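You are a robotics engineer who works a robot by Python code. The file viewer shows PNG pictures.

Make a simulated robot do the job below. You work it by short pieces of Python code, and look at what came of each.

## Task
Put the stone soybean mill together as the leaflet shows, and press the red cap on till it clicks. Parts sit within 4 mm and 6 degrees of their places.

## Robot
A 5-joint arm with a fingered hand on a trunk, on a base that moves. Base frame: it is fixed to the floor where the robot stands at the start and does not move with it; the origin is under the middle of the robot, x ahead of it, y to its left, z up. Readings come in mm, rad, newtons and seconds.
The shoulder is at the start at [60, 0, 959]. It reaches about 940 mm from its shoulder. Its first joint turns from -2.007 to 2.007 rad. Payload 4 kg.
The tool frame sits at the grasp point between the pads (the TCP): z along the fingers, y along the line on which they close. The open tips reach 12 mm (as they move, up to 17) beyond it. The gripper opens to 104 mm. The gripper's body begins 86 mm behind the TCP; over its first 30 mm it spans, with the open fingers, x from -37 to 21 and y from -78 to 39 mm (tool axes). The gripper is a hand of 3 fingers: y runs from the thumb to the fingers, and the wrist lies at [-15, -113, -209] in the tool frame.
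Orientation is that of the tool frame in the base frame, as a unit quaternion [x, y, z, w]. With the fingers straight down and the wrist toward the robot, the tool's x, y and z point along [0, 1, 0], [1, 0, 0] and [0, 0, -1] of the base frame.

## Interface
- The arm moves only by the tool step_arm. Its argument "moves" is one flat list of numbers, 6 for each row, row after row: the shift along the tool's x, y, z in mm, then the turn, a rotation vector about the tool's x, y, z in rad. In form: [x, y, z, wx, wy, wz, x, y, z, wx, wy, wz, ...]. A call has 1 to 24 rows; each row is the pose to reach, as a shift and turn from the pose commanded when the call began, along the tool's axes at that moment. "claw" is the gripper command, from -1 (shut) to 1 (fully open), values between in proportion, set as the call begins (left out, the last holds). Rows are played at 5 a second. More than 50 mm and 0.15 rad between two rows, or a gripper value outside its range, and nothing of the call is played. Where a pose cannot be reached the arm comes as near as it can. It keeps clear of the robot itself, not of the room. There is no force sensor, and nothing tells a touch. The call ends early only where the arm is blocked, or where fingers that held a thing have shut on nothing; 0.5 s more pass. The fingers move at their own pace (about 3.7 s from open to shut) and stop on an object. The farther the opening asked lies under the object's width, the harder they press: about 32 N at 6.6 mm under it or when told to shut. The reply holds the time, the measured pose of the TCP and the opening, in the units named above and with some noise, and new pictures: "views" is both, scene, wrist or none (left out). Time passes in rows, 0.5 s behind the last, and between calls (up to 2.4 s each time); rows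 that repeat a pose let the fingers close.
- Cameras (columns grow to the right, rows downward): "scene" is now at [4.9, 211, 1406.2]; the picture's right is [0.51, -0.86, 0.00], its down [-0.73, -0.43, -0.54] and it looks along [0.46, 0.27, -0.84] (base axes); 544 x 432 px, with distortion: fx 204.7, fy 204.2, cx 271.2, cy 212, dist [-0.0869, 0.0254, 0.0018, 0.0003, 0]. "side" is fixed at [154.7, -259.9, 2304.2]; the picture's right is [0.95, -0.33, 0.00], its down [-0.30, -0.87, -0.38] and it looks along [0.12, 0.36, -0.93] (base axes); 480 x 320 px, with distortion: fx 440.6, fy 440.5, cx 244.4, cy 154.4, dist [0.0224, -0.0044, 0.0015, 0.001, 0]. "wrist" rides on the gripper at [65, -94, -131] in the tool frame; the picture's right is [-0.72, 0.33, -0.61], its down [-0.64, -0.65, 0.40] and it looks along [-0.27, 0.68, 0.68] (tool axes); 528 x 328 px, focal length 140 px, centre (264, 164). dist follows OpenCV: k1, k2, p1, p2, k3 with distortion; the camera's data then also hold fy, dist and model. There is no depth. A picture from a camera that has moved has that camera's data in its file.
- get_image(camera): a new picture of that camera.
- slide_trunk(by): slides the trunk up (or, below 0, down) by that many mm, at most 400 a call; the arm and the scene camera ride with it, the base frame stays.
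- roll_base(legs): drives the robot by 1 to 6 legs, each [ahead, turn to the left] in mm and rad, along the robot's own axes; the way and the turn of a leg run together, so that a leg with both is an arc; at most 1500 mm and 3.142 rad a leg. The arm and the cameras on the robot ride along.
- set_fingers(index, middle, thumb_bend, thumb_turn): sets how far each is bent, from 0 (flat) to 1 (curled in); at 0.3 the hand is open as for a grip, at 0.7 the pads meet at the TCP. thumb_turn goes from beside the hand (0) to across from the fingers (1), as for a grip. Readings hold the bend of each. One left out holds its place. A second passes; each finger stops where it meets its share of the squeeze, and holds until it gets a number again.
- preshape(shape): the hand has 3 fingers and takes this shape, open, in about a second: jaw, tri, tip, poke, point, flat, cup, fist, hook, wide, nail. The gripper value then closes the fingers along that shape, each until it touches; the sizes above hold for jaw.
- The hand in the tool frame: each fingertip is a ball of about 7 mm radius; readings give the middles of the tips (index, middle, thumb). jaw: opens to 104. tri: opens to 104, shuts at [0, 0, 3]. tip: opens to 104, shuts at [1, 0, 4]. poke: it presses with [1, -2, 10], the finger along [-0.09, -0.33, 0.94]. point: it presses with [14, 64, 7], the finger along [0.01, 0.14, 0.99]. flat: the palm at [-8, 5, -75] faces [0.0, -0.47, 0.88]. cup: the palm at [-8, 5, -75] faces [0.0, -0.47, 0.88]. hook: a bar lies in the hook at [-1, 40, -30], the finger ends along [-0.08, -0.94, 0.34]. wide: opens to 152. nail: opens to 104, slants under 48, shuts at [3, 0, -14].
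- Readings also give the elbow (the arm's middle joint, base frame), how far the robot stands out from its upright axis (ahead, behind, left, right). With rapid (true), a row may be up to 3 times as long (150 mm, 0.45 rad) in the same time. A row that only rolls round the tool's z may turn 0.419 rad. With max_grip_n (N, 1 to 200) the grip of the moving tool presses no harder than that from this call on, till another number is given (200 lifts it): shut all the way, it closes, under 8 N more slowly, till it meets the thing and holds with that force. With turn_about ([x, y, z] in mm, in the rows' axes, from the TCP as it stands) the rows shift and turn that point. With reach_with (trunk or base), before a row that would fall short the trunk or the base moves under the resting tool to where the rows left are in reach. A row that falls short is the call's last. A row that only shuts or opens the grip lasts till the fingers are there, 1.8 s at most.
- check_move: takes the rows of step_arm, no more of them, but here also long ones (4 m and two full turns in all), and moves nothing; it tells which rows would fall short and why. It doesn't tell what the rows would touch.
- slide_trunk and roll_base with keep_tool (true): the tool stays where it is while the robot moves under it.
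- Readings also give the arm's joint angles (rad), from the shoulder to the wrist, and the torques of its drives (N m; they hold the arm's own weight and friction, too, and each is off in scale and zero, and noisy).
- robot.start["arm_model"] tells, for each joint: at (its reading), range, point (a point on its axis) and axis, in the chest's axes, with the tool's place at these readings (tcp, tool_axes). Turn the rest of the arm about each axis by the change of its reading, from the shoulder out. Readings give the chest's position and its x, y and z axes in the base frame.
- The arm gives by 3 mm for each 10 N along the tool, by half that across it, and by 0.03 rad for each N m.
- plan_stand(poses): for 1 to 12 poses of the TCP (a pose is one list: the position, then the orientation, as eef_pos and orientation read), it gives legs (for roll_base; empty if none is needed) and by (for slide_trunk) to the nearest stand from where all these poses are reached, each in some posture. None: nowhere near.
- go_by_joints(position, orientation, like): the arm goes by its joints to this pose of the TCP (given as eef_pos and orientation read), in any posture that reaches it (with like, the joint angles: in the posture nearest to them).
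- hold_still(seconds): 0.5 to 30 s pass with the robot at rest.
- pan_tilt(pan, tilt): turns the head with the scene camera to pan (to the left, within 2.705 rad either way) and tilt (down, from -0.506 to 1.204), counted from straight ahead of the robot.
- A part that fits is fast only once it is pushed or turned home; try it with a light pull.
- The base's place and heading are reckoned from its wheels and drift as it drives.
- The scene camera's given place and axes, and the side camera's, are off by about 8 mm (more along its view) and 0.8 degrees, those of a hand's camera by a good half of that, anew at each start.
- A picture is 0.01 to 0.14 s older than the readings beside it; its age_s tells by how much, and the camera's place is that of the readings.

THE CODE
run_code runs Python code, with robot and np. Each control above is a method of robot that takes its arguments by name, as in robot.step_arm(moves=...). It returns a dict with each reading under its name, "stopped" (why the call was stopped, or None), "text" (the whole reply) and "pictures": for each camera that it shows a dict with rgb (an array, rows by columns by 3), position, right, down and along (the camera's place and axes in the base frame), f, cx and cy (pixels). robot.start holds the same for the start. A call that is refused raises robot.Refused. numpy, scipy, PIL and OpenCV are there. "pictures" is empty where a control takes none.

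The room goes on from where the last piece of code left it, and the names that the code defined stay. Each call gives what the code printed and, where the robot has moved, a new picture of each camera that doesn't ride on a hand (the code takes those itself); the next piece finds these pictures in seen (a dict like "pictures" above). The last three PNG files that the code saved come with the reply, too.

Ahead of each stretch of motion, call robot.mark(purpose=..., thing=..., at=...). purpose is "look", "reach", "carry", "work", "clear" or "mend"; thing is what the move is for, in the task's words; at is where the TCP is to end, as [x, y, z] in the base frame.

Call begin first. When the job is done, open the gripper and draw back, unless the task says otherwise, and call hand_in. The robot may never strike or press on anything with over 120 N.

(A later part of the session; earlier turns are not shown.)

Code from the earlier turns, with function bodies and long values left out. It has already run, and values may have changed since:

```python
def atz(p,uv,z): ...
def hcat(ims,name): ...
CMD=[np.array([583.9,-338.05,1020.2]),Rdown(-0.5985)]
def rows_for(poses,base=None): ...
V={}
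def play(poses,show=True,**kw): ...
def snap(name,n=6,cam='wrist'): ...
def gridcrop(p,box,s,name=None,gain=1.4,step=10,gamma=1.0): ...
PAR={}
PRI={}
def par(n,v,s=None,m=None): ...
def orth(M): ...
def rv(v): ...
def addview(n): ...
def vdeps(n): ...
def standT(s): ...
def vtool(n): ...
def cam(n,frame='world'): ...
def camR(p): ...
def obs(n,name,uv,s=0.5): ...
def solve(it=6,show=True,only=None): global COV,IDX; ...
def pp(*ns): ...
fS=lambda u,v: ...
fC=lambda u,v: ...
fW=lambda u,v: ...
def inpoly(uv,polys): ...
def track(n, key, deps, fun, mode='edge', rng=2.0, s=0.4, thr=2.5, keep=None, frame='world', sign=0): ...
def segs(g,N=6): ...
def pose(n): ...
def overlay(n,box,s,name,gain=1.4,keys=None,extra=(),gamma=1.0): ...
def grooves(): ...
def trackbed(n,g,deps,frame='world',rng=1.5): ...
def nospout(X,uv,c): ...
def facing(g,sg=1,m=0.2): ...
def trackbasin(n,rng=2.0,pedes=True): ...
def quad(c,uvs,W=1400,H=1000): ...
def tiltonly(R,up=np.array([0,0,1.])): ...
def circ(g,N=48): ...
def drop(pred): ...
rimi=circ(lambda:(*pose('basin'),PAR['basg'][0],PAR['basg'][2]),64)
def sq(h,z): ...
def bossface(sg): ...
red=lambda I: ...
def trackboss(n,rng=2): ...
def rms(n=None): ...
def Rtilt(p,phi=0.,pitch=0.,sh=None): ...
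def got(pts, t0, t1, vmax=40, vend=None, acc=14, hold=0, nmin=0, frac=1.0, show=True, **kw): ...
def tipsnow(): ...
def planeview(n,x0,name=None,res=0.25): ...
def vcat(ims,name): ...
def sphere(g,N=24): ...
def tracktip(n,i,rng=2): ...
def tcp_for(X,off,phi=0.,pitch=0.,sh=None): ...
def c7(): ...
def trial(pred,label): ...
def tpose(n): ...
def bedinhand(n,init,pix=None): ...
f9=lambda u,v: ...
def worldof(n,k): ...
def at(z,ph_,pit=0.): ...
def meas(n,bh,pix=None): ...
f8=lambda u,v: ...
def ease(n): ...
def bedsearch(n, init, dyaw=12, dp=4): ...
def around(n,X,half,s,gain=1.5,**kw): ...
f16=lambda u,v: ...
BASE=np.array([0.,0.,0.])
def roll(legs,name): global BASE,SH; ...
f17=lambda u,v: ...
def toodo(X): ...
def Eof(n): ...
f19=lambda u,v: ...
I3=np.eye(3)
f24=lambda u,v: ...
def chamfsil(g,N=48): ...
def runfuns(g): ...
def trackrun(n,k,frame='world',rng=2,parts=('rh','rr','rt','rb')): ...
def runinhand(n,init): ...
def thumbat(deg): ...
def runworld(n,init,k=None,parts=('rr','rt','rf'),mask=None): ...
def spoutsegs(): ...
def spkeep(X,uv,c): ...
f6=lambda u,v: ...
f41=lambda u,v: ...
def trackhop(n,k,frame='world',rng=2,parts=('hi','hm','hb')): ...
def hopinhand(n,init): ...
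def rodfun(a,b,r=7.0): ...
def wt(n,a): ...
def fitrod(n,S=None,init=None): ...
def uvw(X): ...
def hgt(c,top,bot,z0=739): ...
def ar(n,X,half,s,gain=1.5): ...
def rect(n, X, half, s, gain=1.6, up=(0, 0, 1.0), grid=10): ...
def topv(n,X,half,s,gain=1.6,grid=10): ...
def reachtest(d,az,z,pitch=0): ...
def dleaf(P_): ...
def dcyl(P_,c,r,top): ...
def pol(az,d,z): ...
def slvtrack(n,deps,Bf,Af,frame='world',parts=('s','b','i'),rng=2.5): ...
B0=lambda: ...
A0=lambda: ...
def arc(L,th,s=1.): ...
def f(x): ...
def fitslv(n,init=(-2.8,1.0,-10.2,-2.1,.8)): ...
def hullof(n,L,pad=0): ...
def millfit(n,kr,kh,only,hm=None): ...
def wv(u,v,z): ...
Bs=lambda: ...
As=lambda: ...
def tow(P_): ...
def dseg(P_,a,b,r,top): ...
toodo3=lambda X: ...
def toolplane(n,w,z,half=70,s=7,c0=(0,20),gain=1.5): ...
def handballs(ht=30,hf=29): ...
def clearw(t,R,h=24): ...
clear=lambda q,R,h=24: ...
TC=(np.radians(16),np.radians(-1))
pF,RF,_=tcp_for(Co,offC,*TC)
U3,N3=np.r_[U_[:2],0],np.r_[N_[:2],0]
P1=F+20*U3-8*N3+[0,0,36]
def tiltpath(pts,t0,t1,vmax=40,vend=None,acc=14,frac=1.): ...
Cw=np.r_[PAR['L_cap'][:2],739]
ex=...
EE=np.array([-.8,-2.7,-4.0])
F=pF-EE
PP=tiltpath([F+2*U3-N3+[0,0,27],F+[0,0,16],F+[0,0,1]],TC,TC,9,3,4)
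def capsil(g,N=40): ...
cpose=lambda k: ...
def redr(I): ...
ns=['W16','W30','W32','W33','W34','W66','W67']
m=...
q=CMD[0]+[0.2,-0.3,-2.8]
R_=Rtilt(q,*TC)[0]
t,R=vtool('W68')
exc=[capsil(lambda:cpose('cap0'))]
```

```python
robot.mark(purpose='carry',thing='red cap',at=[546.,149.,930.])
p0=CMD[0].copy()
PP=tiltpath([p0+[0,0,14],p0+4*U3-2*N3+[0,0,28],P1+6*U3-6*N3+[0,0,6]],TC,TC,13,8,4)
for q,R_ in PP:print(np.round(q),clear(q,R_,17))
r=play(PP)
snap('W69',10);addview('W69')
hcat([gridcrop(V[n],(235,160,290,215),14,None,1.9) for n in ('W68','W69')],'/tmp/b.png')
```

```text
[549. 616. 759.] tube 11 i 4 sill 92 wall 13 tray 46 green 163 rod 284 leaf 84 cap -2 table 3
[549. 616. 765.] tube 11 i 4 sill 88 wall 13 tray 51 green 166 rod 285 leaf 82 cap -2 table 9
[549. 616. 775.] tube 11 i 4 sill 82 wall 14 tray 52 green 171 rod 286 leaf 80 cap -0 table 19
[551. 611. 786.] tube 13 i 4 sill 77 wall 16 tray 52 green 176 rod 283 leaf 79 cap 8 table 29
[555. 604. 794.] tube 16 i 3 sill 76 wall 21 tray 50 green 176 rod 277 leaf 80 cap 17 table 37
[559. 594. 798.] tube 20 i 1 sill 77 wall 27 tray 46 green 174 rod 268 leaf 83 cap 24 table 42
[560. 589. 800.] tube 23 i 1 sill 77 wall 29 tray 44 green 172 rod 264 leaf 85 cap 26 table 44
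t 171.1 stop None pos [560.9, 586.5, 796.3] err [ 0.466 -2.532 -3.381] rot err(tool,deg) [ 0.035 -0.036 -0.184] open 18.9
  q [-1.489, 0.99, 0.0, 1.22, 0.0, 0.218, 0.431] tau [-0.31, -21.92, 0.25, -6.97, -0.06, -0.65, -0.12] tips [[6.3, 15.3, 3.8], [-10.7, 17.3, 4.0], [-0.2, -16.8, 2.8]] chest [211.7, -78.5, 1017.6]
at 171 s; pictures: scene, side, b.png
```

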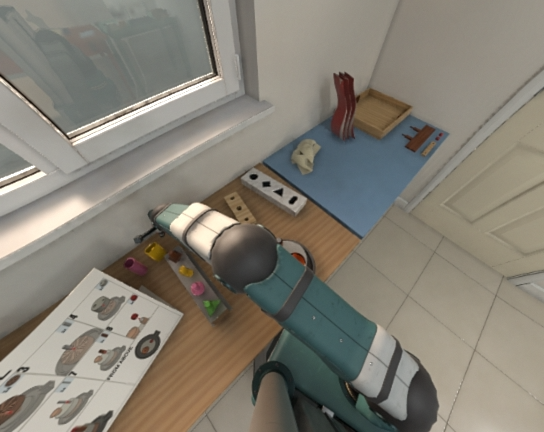

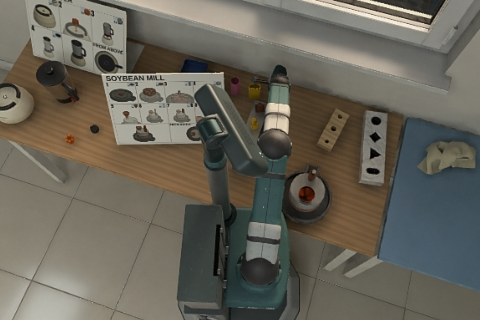

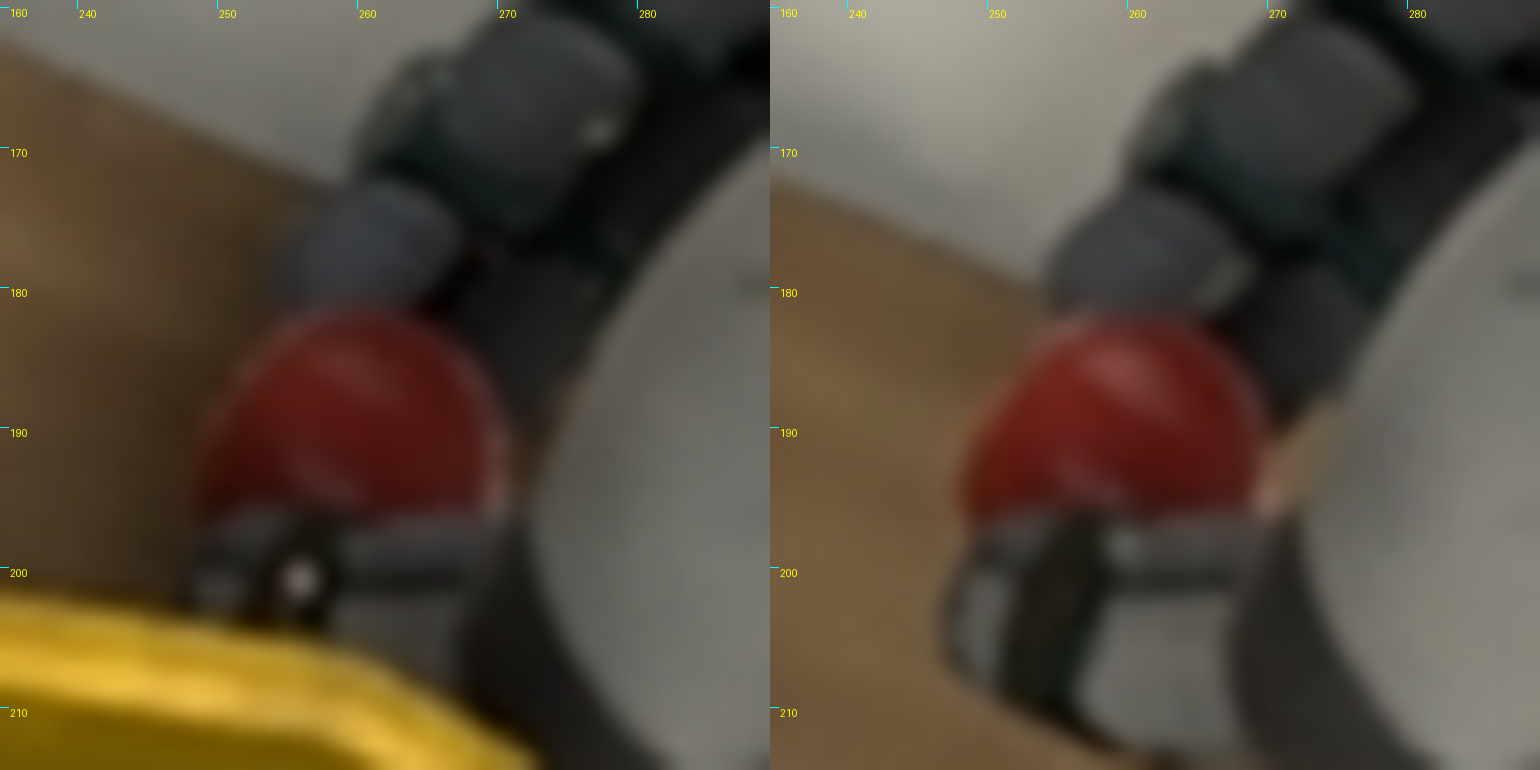

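```python
t68,R68=vtool('W68');RC0=R68.T.copy();cb0=R68.T@(PAR['cap0'][:3]-t68);print('base centre in tool before closing',cb0)
thumbC=[np.array([(244,209),(245,199),(250,194.5),(272,194.5),(274,188),(300,180),(300,230),(250,225)],float)]
def rg(I): return I[...,0]-1.3*I[...,1]
def fitcap(n,mode=rg,thr=1.0,tilt=.04,show=True):
    k='caph_'+n;par(k,[0,0,0,0,0],[2.5,2.5,.3,tilt,tilt])   # shift and tilt in the world's axes as at the grasp, about the grip height
    def g():
        Rt=rv([PAR[k][3],PAR[k][4],0]);return cb0+RC0@(PAR[k][:3]+[0,0,10]-Rt@[0,0,10]),RC0@Rt
    m0=V[n].get('mask',[]);V[n]['mask']=thumbC
    for it in range(3):m=track(n,'caph',[k,'capg'],capsil(g,60),mode=mode,thr=thr,rng=3-.5*it,s=.4,frame='tool');solve(2,False,only=[k])
    V[n]['mask']=m0
    if show:print(n,m,PAR[k][:3],np.degrees(PAR[k][3:]),'base in tool',g()[0])
    return g
# refit the shape with the same edge measure
ns=['W16','W30','W32','W33','W34','W66','W67']
for it in range(3):
    m=[int(track(n,'cap',['cap0','capg'],capsil(lambda:cpose('cap0')),mode=rg,thr=1,rng=2.5,s=.6)) for n in ns];solve(2,False,only=['cap0','capg','v_W66','v_W67'])
pp('cap0','capg','v_W67');t67,R67=vtool('W67');RC0=R67.T.copy();cb0=R67.T@(PAR['cap0'][:3]-t67+[0,0,.4])
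for n in ('W67','W68','W69'):g=fitcap(n)
hcat([overlay(n,(238,170,280,210),14,None,1.9,keys=['caph']) for n in ('W67','W68','W69')],'/tmp/b.png')
Ro=toodo([549.5,137.4,920.4]);pR,RR_,_=tcp_for(Ro,g()[0],*TC);EM=np.array([.4,-1.4,-2.2]);print(pR)
H=pR-EM+[0,0,26]
PP=tiltpath([[580,535,828],[586,430,890],[572,290,955],H+[6,40,10],H],TC,TC,45,8,12)
for q,R_ in PP:print(np.round(q),clear(q,R_,17))
print(robot.check_move(moves=rows_for(PP+[(H-[0,0,50],RR_)]))['text'])
```

```text
base centre in tool before closing [-5.131 -0.82  15.128]
cap0 [554.924 604.717 739.983  -0.     -0.   ] +- [0.074 0.351 0.439 0.    0.   ]
capg [11.97  12.255 12.697  7.947] +- [0.139 0.15  0.797 1.314]
v_W67 [-0.296  0.593  0.413  0.     0.     0.   ] +- [0.408 0.374 0.564 0.002 0.002 0.002]
W67 30 [-0.25  -0.225 -0.086] [-1.871 -2.77 ] base in tool [-6.444 -0.895 15.153]
W68 35 [ 2.697  2.677 -0.038] [ 1.144 -0.194] base in tool [-5.895  3.306 15.347]
W69 34 [2.402 2.239 0.017] [1.857 0.978] base in tool [-5.74   2.735 15.319]
[545.493 147.281 936.658]
[563. 583. 803.] tube 27 i 1 sill 75 wall 33 tray 42 green 171 rod 259 leaf 89 cap 31 table 47
[571. 567. 811.] tube 39 i 1 sill 71 wall 42 tray 38 green 168 rod 246 leaf 98 cap 46 table 55
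[579. 542. 824.] tube 58 i 0 sill 65 wall 59 tray 39 green 164 rod 227 leaf 113 cap 73 table 68
[583. 506. 845.] tube 84 i 0 sill 65 wall 86 tray 44 green 158 rod 205 leaf 135 cap 111 table 89
[585. 471. 867.] tube 114 i 11 sill 77 wall 115 tray 65 green 157 rod 188 leaf 162 cap 151 table 110
[586. 435. 887.] tube 147 i 11 sill 100 wall 145 tray 93 green 140 rod 173 leaf 191 cap 192 table 131
[585. 398. 907.] tube 182 i 11 sill 129 wall 177 tray 121 green 128 rod 156 leaf 222 cap 233 table 151
[581. 361. 926.] tube 218 i 11 sill 154 wall 210 tray 148 green 120 rod 141 leaf 254 cap 273 table 170
[577. 324. 944.] tube 256 i 11 sill 184 wall 243 tray 173 green 120 rod 132 leaf 281 cap 313 table 187
[571. 284. 957.] tube 294 i 11 sill 218 wall 279 tray 195 green 127 rod 106 leaf 305 cap 353 table 200
[563. 245. 967.] tube 332 i 11 sill 255 wall 316 tray 215 green 138 rod 77 leaf 330 cap 392 table 211
[556. 211. 973.] tube 363 i 11 sill 287 wall 348 tray 229 green 151 rod 55 leaf 352 cap 424 table 217
[550. 185. 975.] tube 388 i 11 sill 312 wall 374 tray 238 green 163 rod 43 leaf 370 cap 449 table 219
[547. 165. 971.] tube 404 i 11 sill 330 wall 392 tray 242 green 169 rod 33 leaf 381 cap 465 table 215
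[546. 153. 967.] tube 414 i 11 sill 341 wall 403 tray 244 green 173 rod 29 leaf 388 cap 474 table 210
[545. 149. 965.] tube 418 i 11 sill 346 wall 407 tray 245 green 175 rod 27 leaf 390 cap 478 table 209
would fall short: row 17 (row 17: joint 3 at its end (1 is at the shoulder); short by 39.0 mm and 0.0 rad; the last pose is in reach with the trunk moved by -50.0 mm; with reach_with the robot looks for a place from which the rows are in reach)
fingertips at the last pose, as now bent (base frame): [[559.0, 158.0, 911.0], [565.0, 143.0, 906.0], [529.0, 142.0, 909.0]]
at 171 s; pictures: scene, side, b.png
```

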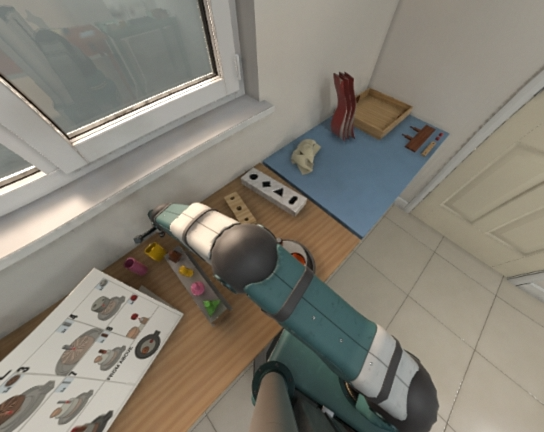

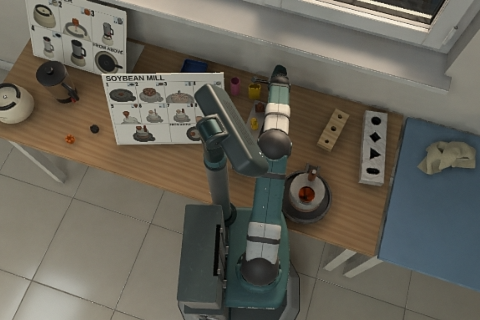

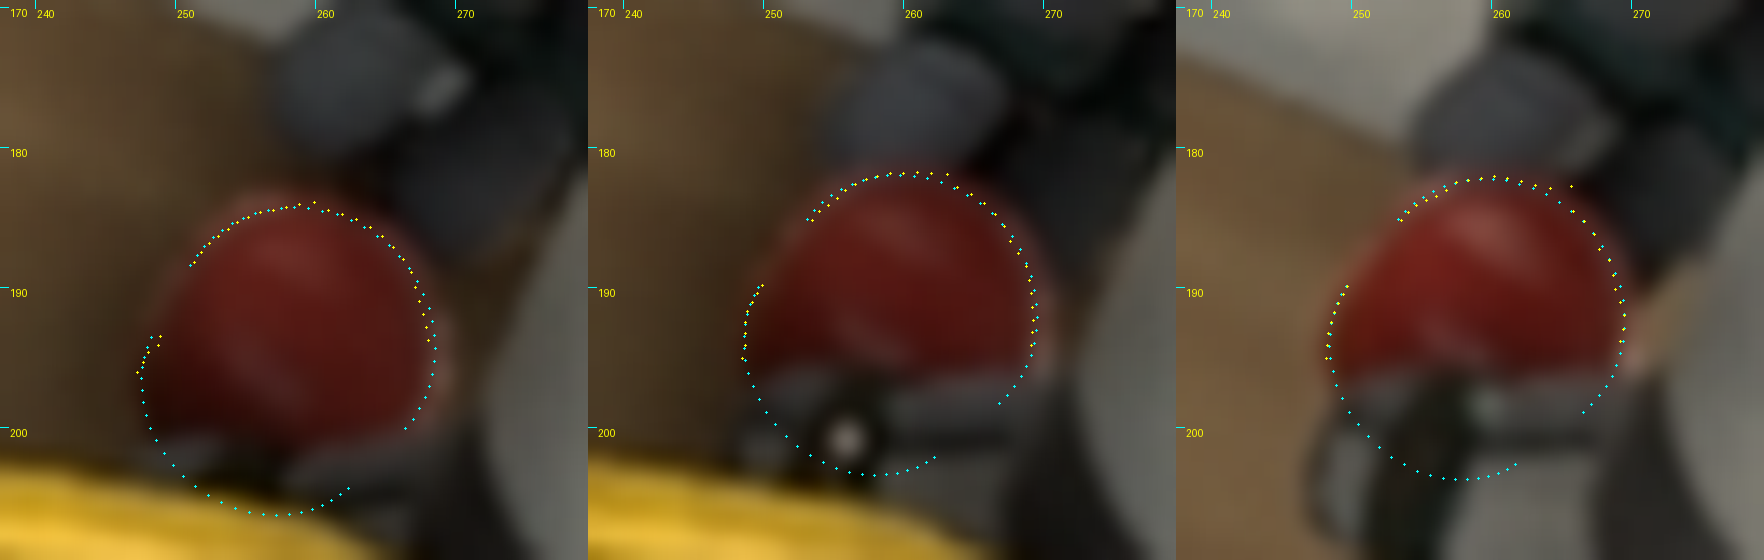

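```python
Rv=Ro+80*np.array([np.cos(BASE[2]),np.sin(BASE[2]),0]);pR,RR_,_=tcp_for(Rv,g()[0],*TC);H=pR-EM+[0,0,30]
PP=tiltpath([[582,535,828],[602,425,890],[617,270,953],H],TC,TC,45,10,12)
tx=robot.check_move(moves=rows_for(PP+[(H-[0,0,60],RR_)]))['text'];print(tx)
for q,R_ in PP[:7]:print(np.round(q),clear(q,R_,17))
assert tx.startswith('every')
r=play(PP)
if r['opening']>14:
    r=roll([[-80,0]],'st5')
snap('W70',12);addview('W70');snap('S70',10,'scene');addview('S70');snap('C70',8,'side');addview('C70')
overlay('W70',(150,140,330,310),7,'/tmp/b.png',1.3,extra=[rimi,circ(lambda:(PAR['L_rodS'],I3,0,6.3),16)])
```

```text
every row is in reach
fingertips at the last pose, as now bent (base frame): [[636.0, 128.0, 905.0], [639.0, 112.0, 900.0], [604.0, 117.0, 903.0]]
[563. 583. 803.] tube 27 i 1 sill 75 wall 33 tray 42 green 171 rod 259 leaf 89 cap 31 table 47
[570. 567. 811.] tube 39 i 1 sill 71 wall 42 tray 38 green 168 rod 247 leaf 98 cap 46 table 55
[580. 542. 824.] tube 59 i 0 sill 64 wall 58 tray 40 green 165 rod 228 leaf 114 cap 73 table 68
[589. 507. 844.] tube 87 i 0 sill 62 wall 83 tray 48 green 161 rod 205 leaf 138 cap 112 table 88
[595. 472. 865.] tube 120 i 11 sill 72 wall 109 tray 70 green 161 rod 188 leaf 166 cap 153 table 109
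[601. 436. 885.] tube 154 i 11 sill 92 wall 136 tray 98 green 149 rod 172 leaf 197 cap 193 table 129
[605. 399. 903.] tube 191 i 11 sill 119 wall 165 tray 129 green 140 rod 156 leaf 229 cap 234 table 147
t 174.7 stop None pos [619.5, 118.6, 967.1] err [-0.59  -2.496 -1.758] rot err(tool,deg) [ 0.055 -0.258 -0.217] open 18.8
  q [-0.845, -0.162, 0.0, 2.424, 0.0, 0.171, 0.429] tau [0.02, -5.72, 0.14, -6.56, -0.08, -0.65, -0.15] tips [[6.3, 15.3, 3.8], [-10.7, 17.3, 4.0], [-0.2, -16.8, 2.8]] chest [211.6, -78.7, 1017.6]
base [136.806 -48.752  -0.361] [135.0, -50.4, -0.355] None
t 176.0 stop None pos [545.9, 145.2, 966.7] err [ 0.207 -3.468 -2.158] rot err(tool,deg) [ 0.064 -0.256 -0.169] open 18.8
  q [-0.845, -0.162, 0.0, 2.423, 0.0, 0.171, 0.428] tau [-0.55, -5.97, 0.81, -6.38, -0.07, -0.76, -0.1] tips [[6.3, 15.3, 3.8], [-10.7, 17.3, 4.0], [-0.2, -16.8, 2.8]] chest [136.8, -50.3, 1018.2]
at 176 s; pictures: scene, side, b.png
```

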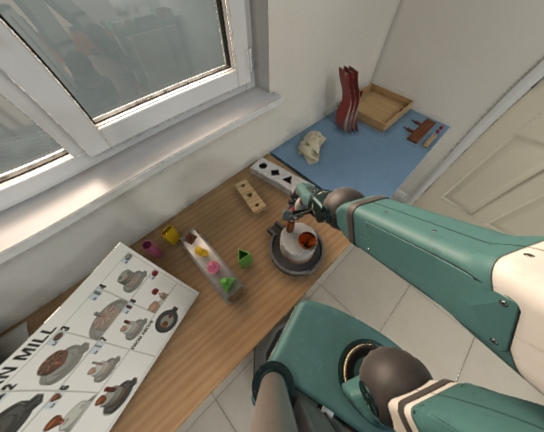

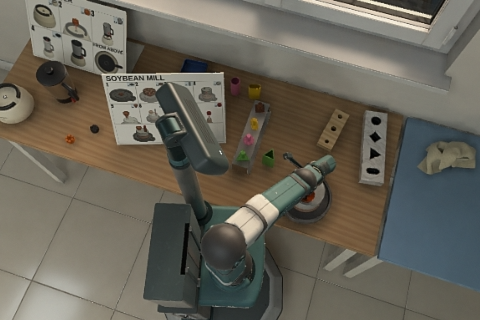

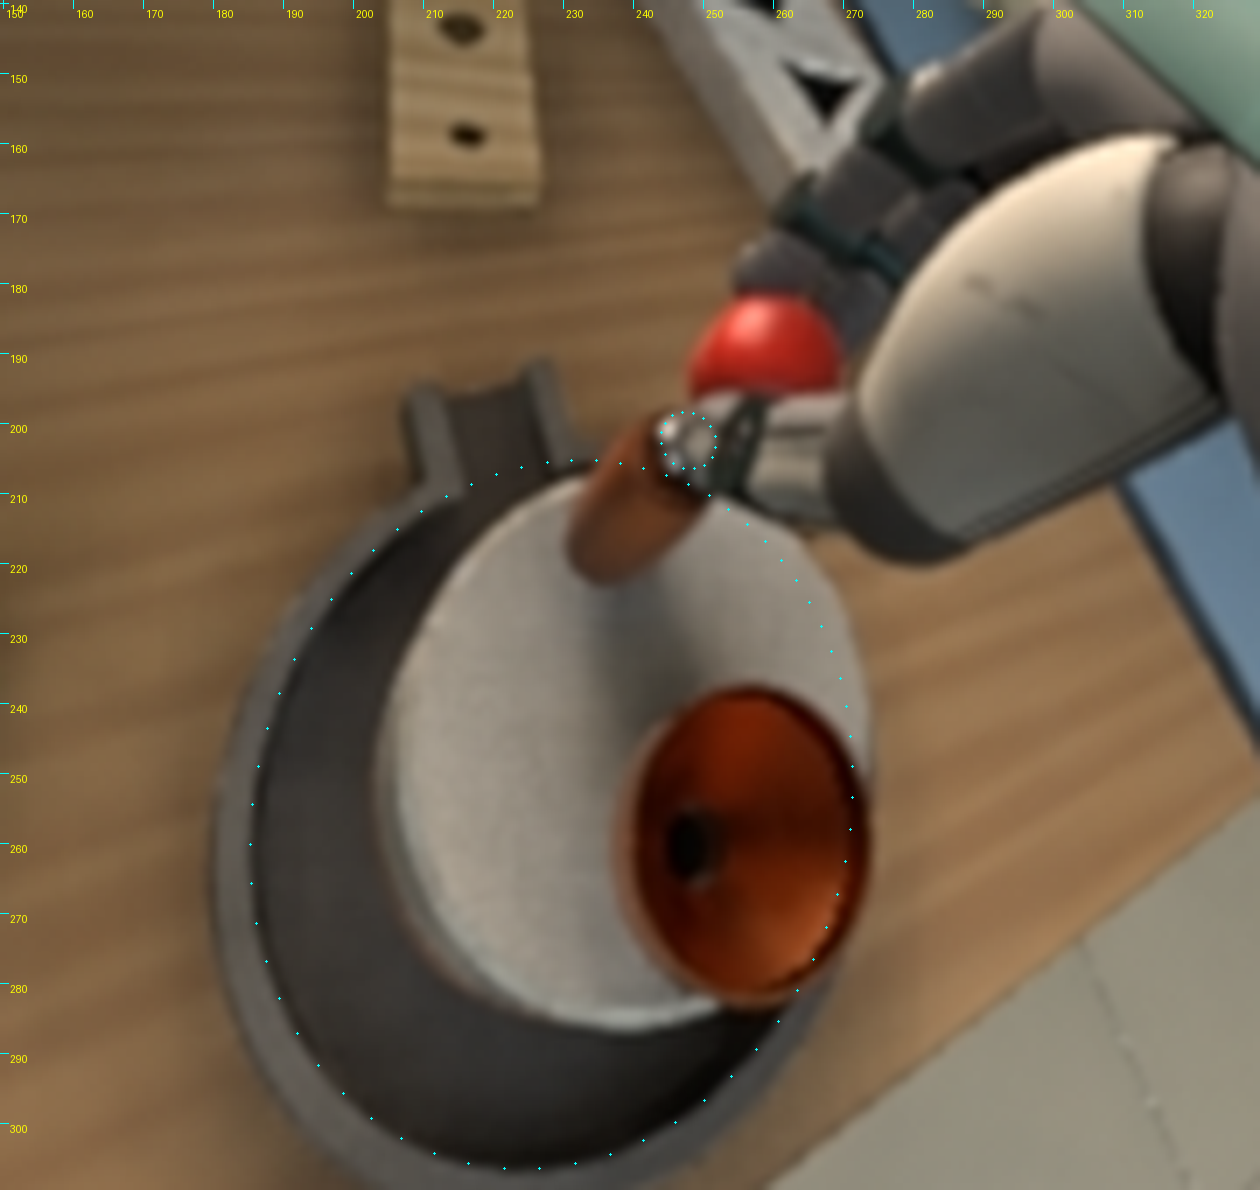

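```python
hm70=np.array([(243,205),(246,188),(255,168),(300,130),(528,130),(528,328),(380,328),(325,200),(280,224),(246,213)],float)
PRI['st5']=(PRI['st5'][0],np.array([3,3,.004]))
millfit('W70','run_W65','hop65',['v_W70','st5','v_W65','run_W65','hop65'],hm=hm70);pp('v_W70','st5','run_W65','hop65')
for it in range(3):m=slvtrack('W70',['slvS','slvg'],Bs,As,parts=('s','b'));solve(2,False,only=['slvS'])
pp('slvS');print('rod top W65',atz(cam('W65'),(245.9,203.9),920.4))
g=fitcap('W70');g2=fitcap('W70',mode='edge',thr=2.5)
t,R=vtool('W70');cb,cR=g();print('cap base world',t+R@cb,'axis',R@cR[:,2],'E',Eof('W70'))
rt=np.array([549.6,137.4,920.4]);ex=[circ(lambda:(rt,I3,0,6.3),16),circ(lambda:(As(),I3,0,12.3),24)]
hcat([overlay('W70',(225,175,280,228),13,None,1.3,keys=['caph','slv'],extra=ex),overlay('W65',(212,180,267,233),13,None,1.3,keys=['slv'],extra=ex)],'/tmp/b.png')
exs=ex+[capsil(lambda:(t+R@cb,R@cR)),rodfun(As,Bs,12.3)]
hcat([around('S70',rt,18,18,1.3,extra=exs),around('S70',rt,18,18,1.3)],'/tmp/c.png')
```

```text
{'rimi': 0.32, 'rt': 0.54, 'rf': 0.6, 'hi': 0.33}
v_W70 [ 0.024  0.022  0.192 -0.001  0.001 -0.   ] +- [0.682 0.685 0.426 0.002 0.002 0.002]
st5 [-0.844 -4.866 -0.011] +- [0.894 1.431 0.003]
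run_W65 [523.611 104.674 855.686   0.004  -0.      0.908] +- [0.188 0.178 0.186 0.002 0.002 0.5  ]
hop65 [506.026  80.455 889.409  -0.016  -0.003   0.   ] +- [0.218 0.183 0.194 0.009 0.008 1.   ]
slvS [549.482 136.566 855.411] +- [0.164 0.082 0.198]
rod top W65 [549.324 137.432 920.4  ]
W70 37 [2.36  3.76  0.173] [-0.695  1.665] base in tool [-4.871  3.4   15.42 ]
W70 33 [2.912 2.587 0.107] [1.403 2.194] base in tool [-5.742  3.136 15.229]
cap base world [550.945 135.273 951.137] axis [ 0.013 -0.037  0.999] E [ 0.483 -3.259 -1.562]
at 176 s; pictures: b.png, c.png
```

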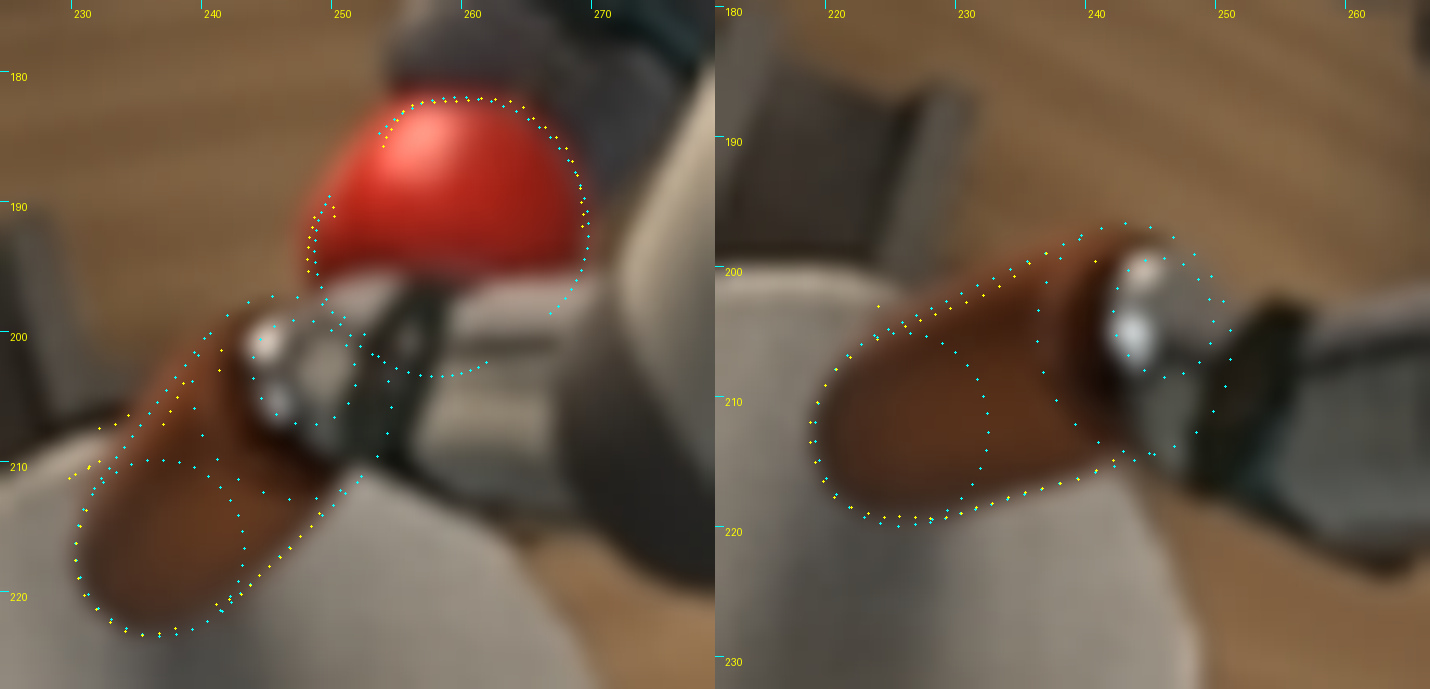

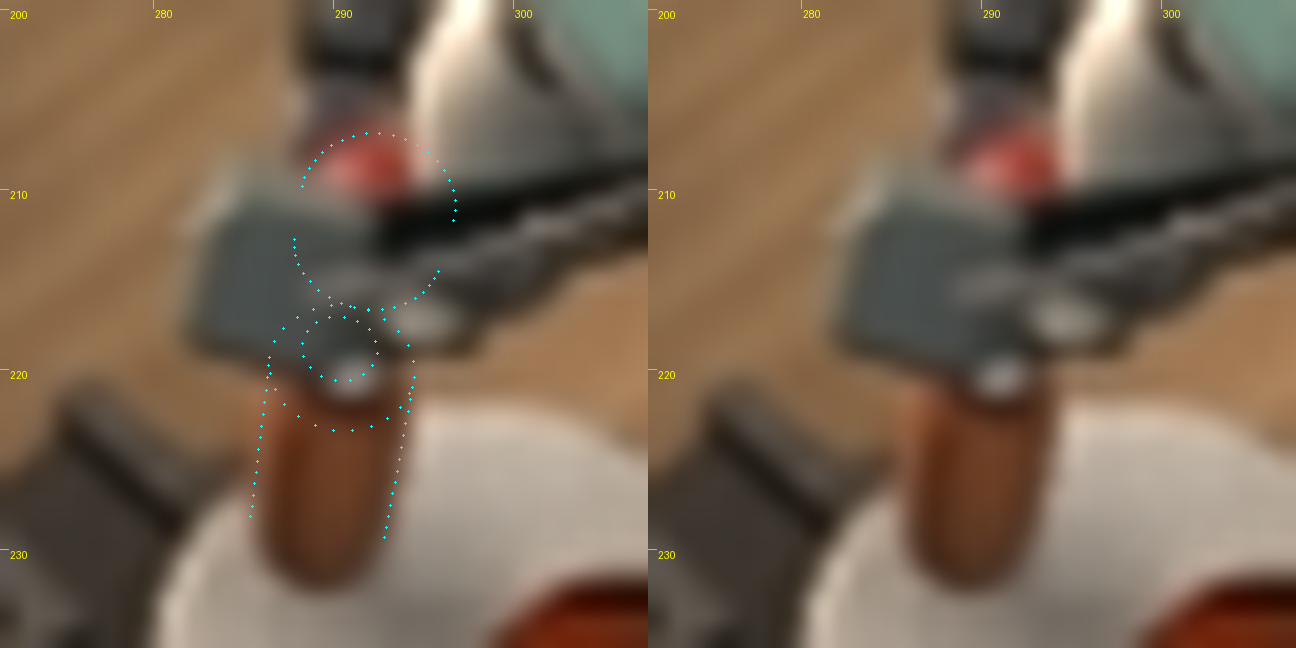

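```python
cbT=np.array([-5.7,2.9,15.3]);rt=np.array([549.5,137.4,920.4])
d=rt-(t+R@cbT);print(d)
tg=CMD[0]+d+[0,-0.5,3.3]
r=play(tiltpath([CMD[0]+[d[0]*.8,d[1]*.7,-13],tg],TC,TC,10,3,5),max_grip_n=16)
snap('W71',12);addview('W71');snap('S71',10,'scene');addview('S71')
millfit('W71','run_W65','hop65',['v_W71','v_W70','st5'],hm=hm70);pp('v_W71','v_W70','st5')
g=fitcap('W71');g2=fitcap('W71',mode='edge',thr=2.5)
t,R=vtool('W71');print('cap base - rod',t+R@cbT-rt,'E',Eof('W71'))
hcat([overlay(n,(225,175,280,228),13,None,1.3,keys=['caph'],extra=ex+[rodfun(As,Bs,12.3)]) for n in ('W70','W71')],'/tmp/b.png')
```

```text
[ -1.204   2.099 -30.676]
t 177.5 stop None pos [543.5, 146.1, 939.7] err [-0.989 -4.167 -1.782] rot err(tool,deg) [ 0.16  -0.238  0.031] open 19.0
  q [-0.848, -0.106, 0.0, 2.463, 0.0, 0.077, 0.431] tau [-0.83, -6.22, 0.35, -6.22, 0.02, -0.83, -0.1] tips [[6.5, 14.8, 3.7], [-10.2, 16.5, 3.1], [-0.2, -16.8, 2.8]] chest [137.3, -50.5, 1018.2]
{'rimi': 0.25, 'rt': 0.73, 'rf': 0.43, 'hi': 0.38}
v_W71 [ 0.346  0.242 -0.17   0.    -0.    -0.   ] +- [0.518 0.511 0.361 0.002 0.002 0.002]
v_W70 [-0.314 -0.168  0.08  -0.002  0.001 -0.001] +- [0.519 0.514 0.37  0.002 0.002 0.002]
st5 [-0.677 -3.921 -0.012] +- [0.654 1.14  0.003]
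W71 36 [2.649 3.355 0.202] [-1.234  2.003] base in tool [-5.353  3.2   15.245]
W71 27 [3.67  1.903 0.02 ] [1.768 1.134] base in tool [-6.835  3.343 15.012]
cap base - rod [-0.102 -1.254  3.885] E [-0.133 -4.224 -0.973]
at 178 s; pictures: scene, side, b.png
```

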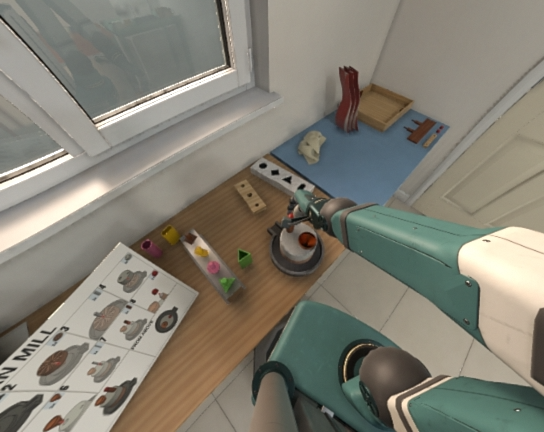

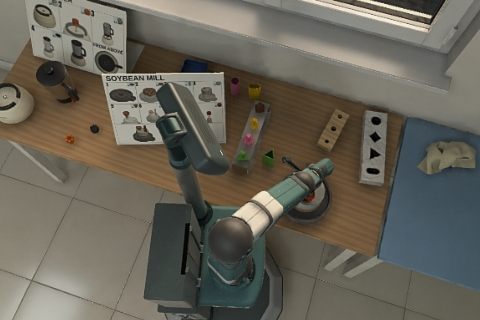

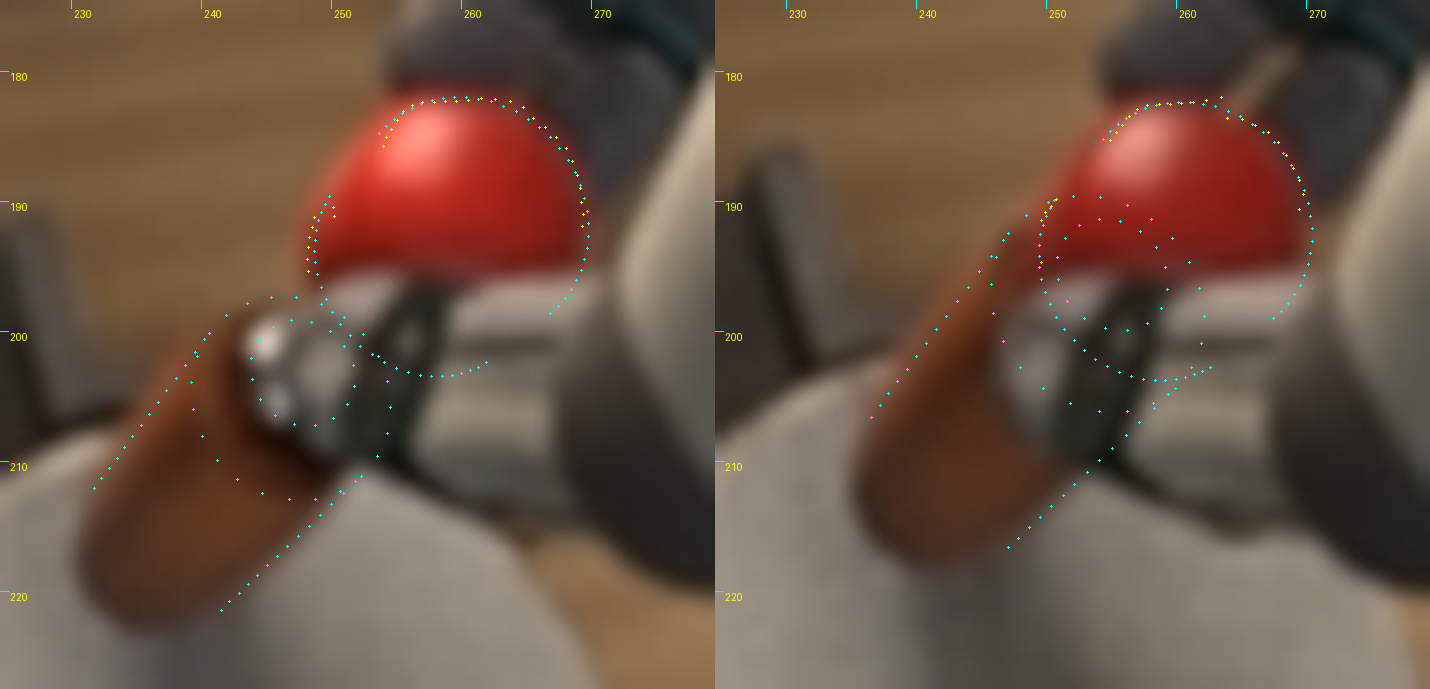

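```python
p0=CMD[0].copy()
r=play([(q,Rtilt(q,*TC)[0]) for q in p0+np.array([[0,1.2,-1.5],[0,1.5,-3.5],[0,1.5,-6],[0,1.5,-8.5]])])
def capstate(n,box=(228,175,280,222)):
    snap(n,12);addview(n);millfit(n,'run_W65','hop65',['v_'+n],hm=hm70)
    g=fitcap(n);t,R=vtool(n);print('cap base - rod',t+R@cbT-rt,'| by fit',t+R@g()[0]-rt,'E',Eof(n))
capstate('W72')
hcat([gridcrop(V[n],(228,175,280,222),14,None,1.3) for n in ('W71','W72')],'/tmp/b.png')
```

```text
t 178.6 stop None pos [546.1, 147.9, 931.4] err [ 1.611 -3.867 -1.582] rot err(tool,deg) [ 0.018 -0.254 -0.296] open 19.1
  q [-0.853, -0.08, 0.0, 2.468, 0.0, 0.045, 0.428] tau [-0.13, -6.11, 0.27, -5.99, -0.04, -0.69, -0.03] tips [[6.5, 14.8, 3.7], [-10.2, 16.5, 3.1], [-0.2, -16.8, 2.8]] chest [137.3, -50.5, 1018.2]
{'rimi': 0.22, 'rt': 0.65, 'rf': 0.43, 'hi': 0.35}
W72 36 [2.706 3.386 0.18 ] [-1.691  1.28 ] base in tool [-5.519  3.291 15.223]
cap base - rod [ 0.363  1.052 -4.908] | by fit [ 0.727  1.259 -4.778] E [ 0.277 -3.428 -1.27 ]
at 179 s; pictures: scene, side, b.png
```

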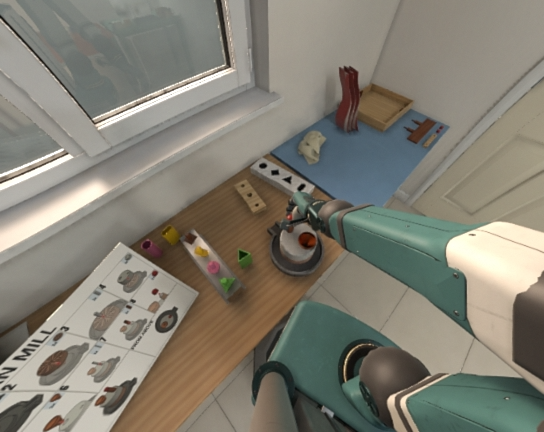

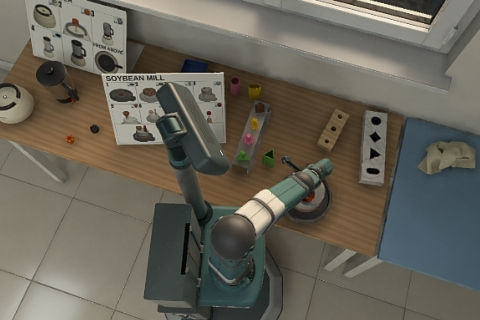

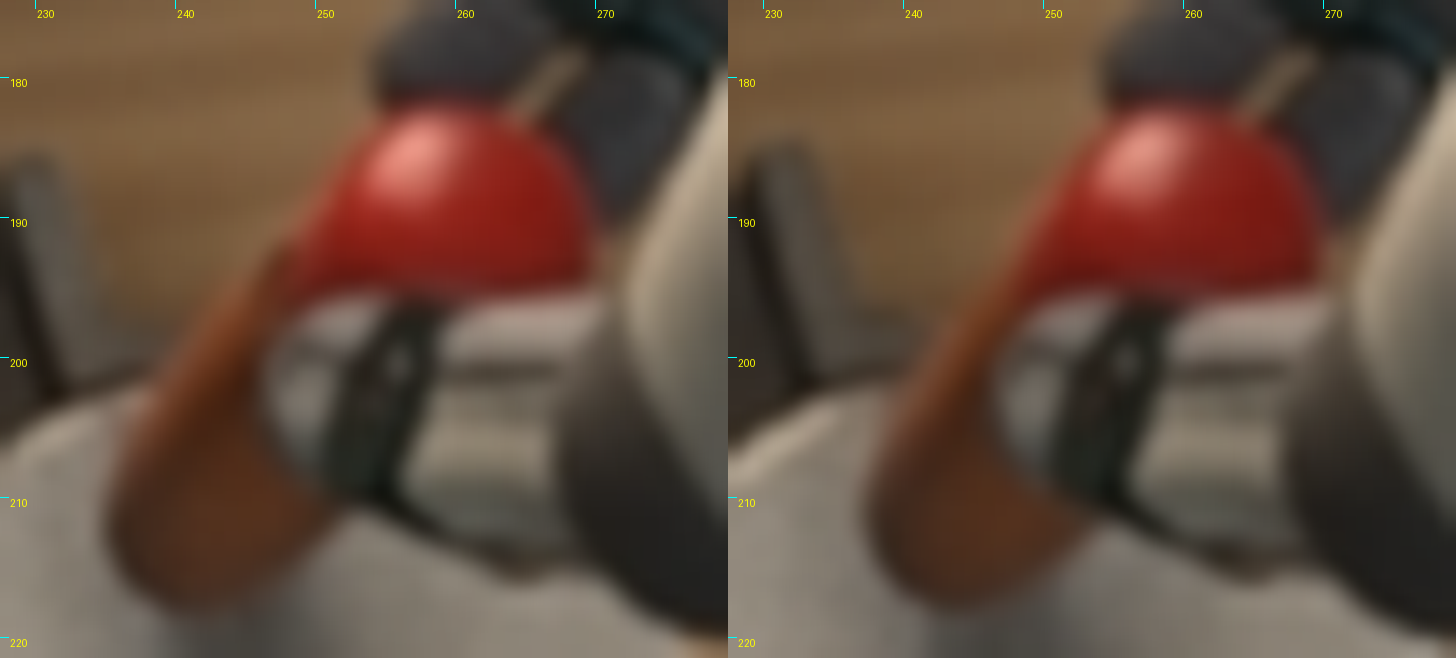

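```python
p0=CMD[0].copy()
robot.mark(purpose='work',thing='red cap',at=[float(x) for x in p0-[0,0,8]])
r=play([(q,Rtilt(q,*TC)[0]) for q in p0+np.array([[-.2,-.4,-1.6],[-.3,-.6,-3.2],[-.3,-.6,-4.8],[-.3,-.6,-6.4],[-.3,-.6,-8]])],max_grip_n=30)
capstate('W73')
hcat([gridcrop(V[n],(228,175,280,222),14,None,1.3) for n in ('W72','W73')],'/tmp/b.png')
```

```text
t 180.0 stop None pos [546.4, 147.7, 928.1] err [ 2.211 -3.467  3.118] rot err(tool,deg) [-0.213 -0.362 -0.295] open 16.7
  q [-0.85, -0.068, 0.0, 2.475, 0.0, 0.021, 0.426] tau [-0.3, -3.27, 0.74, -2.44, -0.01, 0.6, -0.3] tips [[1.0, 15.7, 2.5], [-11.2, 14.3, 1.7], [2.4, -16.9, 3.2]] chest [137.0, -50.6, 1018.3]
{'rimi': 0.24, 'rt': 1.15, 'rf': 0.66, 'hi': 0.37}
W73 32 [3.862 1.812 0.16 ] [-0.455  1.489] base in tool [-7.205  3.091 14.759]
cap base - rod [ 1.621  0.358 -8.934] | by fit [ 2.029 -1.195 -8.815] E [ 1.744 -3.496  2.681]
at 180 s; pictures: scene, side, b.png
```

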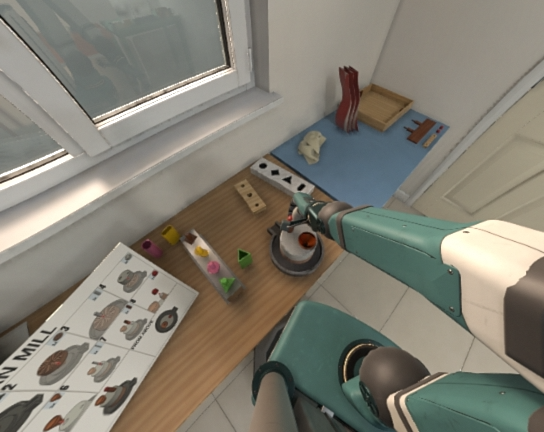

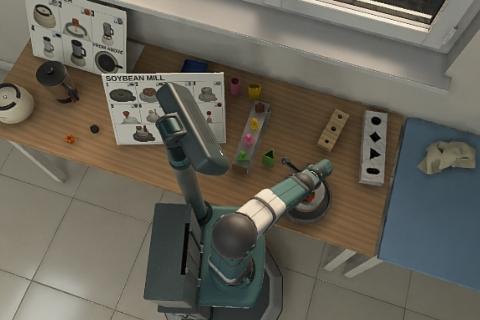

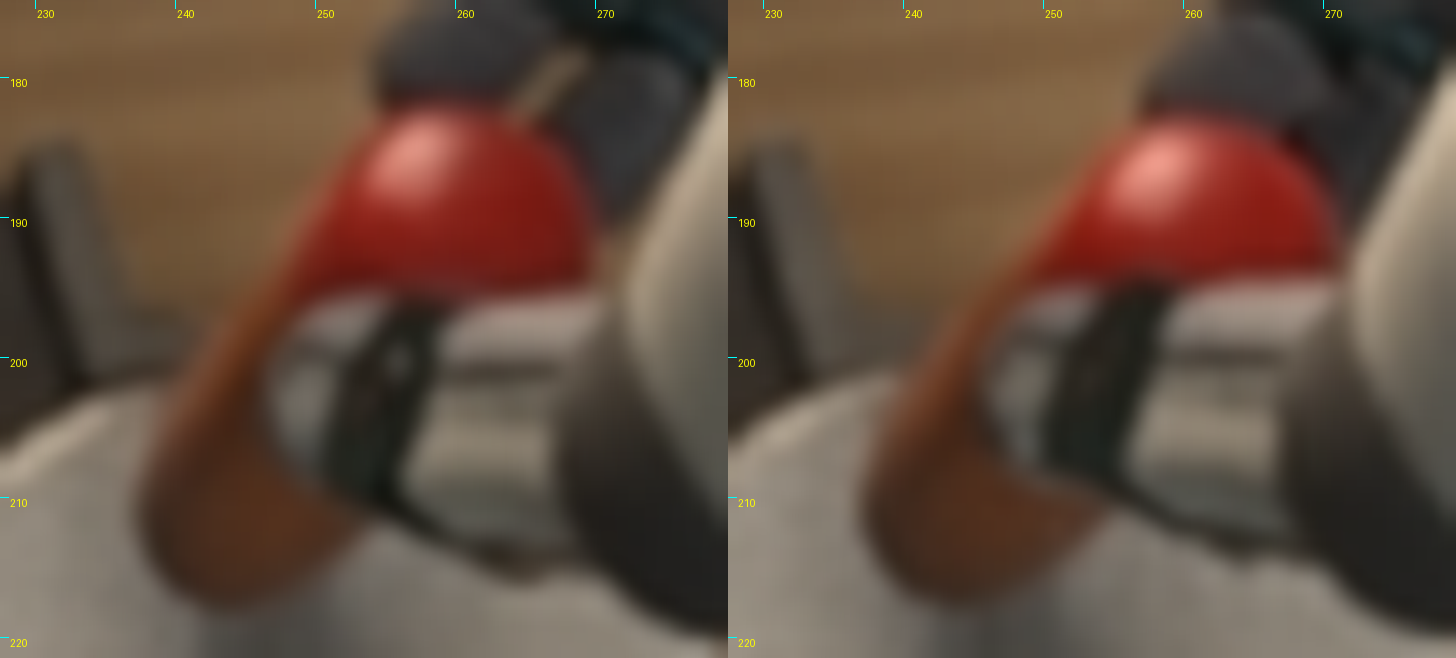

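```python
def millstate(n,hm=hm70):
    kr,kh='run_'+n,'hop_'+n
    par(kr,PAR['run_W65'],[3,3,.1,.001,.001,.5]);par(kh,PAR['hop65'],[3,3,.1,.005,.005,1])
    millfit(n,kr,kh,['v_'+n,kr,kh],hm=hm)
    k='slv_'+n;par(k,PAR['slvS'],[3,3,.1]);B=lambda:PAR[k];A=lambda:PAR[k]+[0,0,PAR['slvg'][0]]
    for it in range(3):slvtrack(n,[k,'slvg'],B,A,parts=('b',));solve(2,False,only=[k])
    d=PAR[k][:2]-PAR[kh][:2]
    print(n,'runner',PAR[kr][:2],'hopper',PAR[kh][:2],'sleeve',PAR[k][:2],'yaw %.1f'%np.degrees(np.arctan2(d[1],d[0])),'TCP',vtool(n)[0])
for n in ('W71','W72','W73'):millstate(n)
```

```text
{'rimi': 0.23, 'rt': 0.58, 'rf': 0.64, 'hi': 0.36, 'caph': 0.76}
W71 runner [523.28  104.906] hopper [505.9   80.36] sleeve [549.492 136.914] yaw 52.4 TCP [545.895 137.02  940.546]
{'rimi': 0.21, 'rt': 0.5, 'rf': 0.69, 'hi': 0.32, 'caph': 0.96}
W72 runner [523.585 104.852] hopper [506.258  80.207] sleeve [549.429 136.475] yaw 52.5 TCP [546.689 139.247 931.899]
{'rimi': 0.2, 'rt': 0.88, 'rf': 0.95, 'hi': 0.38, 'caph': 1.0}
W73 runner [523.736 105.114] hopper [506.218  80.282] sleeve [549.703 136.903] yaw 52.5 TCP [547.808 138.73  927.936]
at 180 s; pictures: none, as the robot has not moved
```

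```python
p0=CMD[0].copy()
robot.mark(purpose='work',thing='red cap',at=[float(x) for x in p0-[0,0,6]])
r=play([(q,Rtilt(q,*TC)[0]) for q in p0+np.array([[-.4,0,-2],[-.8,0,-4],[-1.2,0,-6]])])
capstate('W74');millstate('W74')
hcat([gridcrop(V[n],(228,170,280,222),14,None,1.3) for n in ('W73','W74')],'/tmp/b.png')
```

```text
t 181.0 stop None pos [545.2, 147.8, 926.2] err [ 2.211 -3.367  7.218] rot err(tool,deg) [-0.617 -0.315 -0.436] open 17.0
  q [-0.85, -0.065, 0.0, 2.478, 0.0, 0.005, 0.426] tau [-0.69, 3.08, 0.59, 2.49, -0.09, 2.18, -0.43] tips [[-0.7, 14.9, 2.8], [-11.2, 14.3, 1.7], [2.4, -16.9, 3.2]] chest [136.5, -52.4, 1018.4]
{'rimi': 0.25, 'rt': 0.66, 'rf': 0.79, 'hi': 0.42}
W74 33 [4.7   1.666 0.176] [-0.38   1.803] base in tool [-7.833  3.539 14.567]
cap base - rod [  1.579   0.887 -10.021] | by fit [ 2.525 -1.253 -9.877] E [ 2.797 -3.035  7.577]
{'rimi': 0.25, 'rt': 0.47, 'rf': 0.91, 'hi': 0.42, 'caph': 1.04}
W74 runner [523.32  104.925] hopper [505.804  80.485] sleeve [549.045 136.545] yaw 52.4 TCP [547.302 139.188 926.516]
at 181 s; pictures: scene, side, b.png
```

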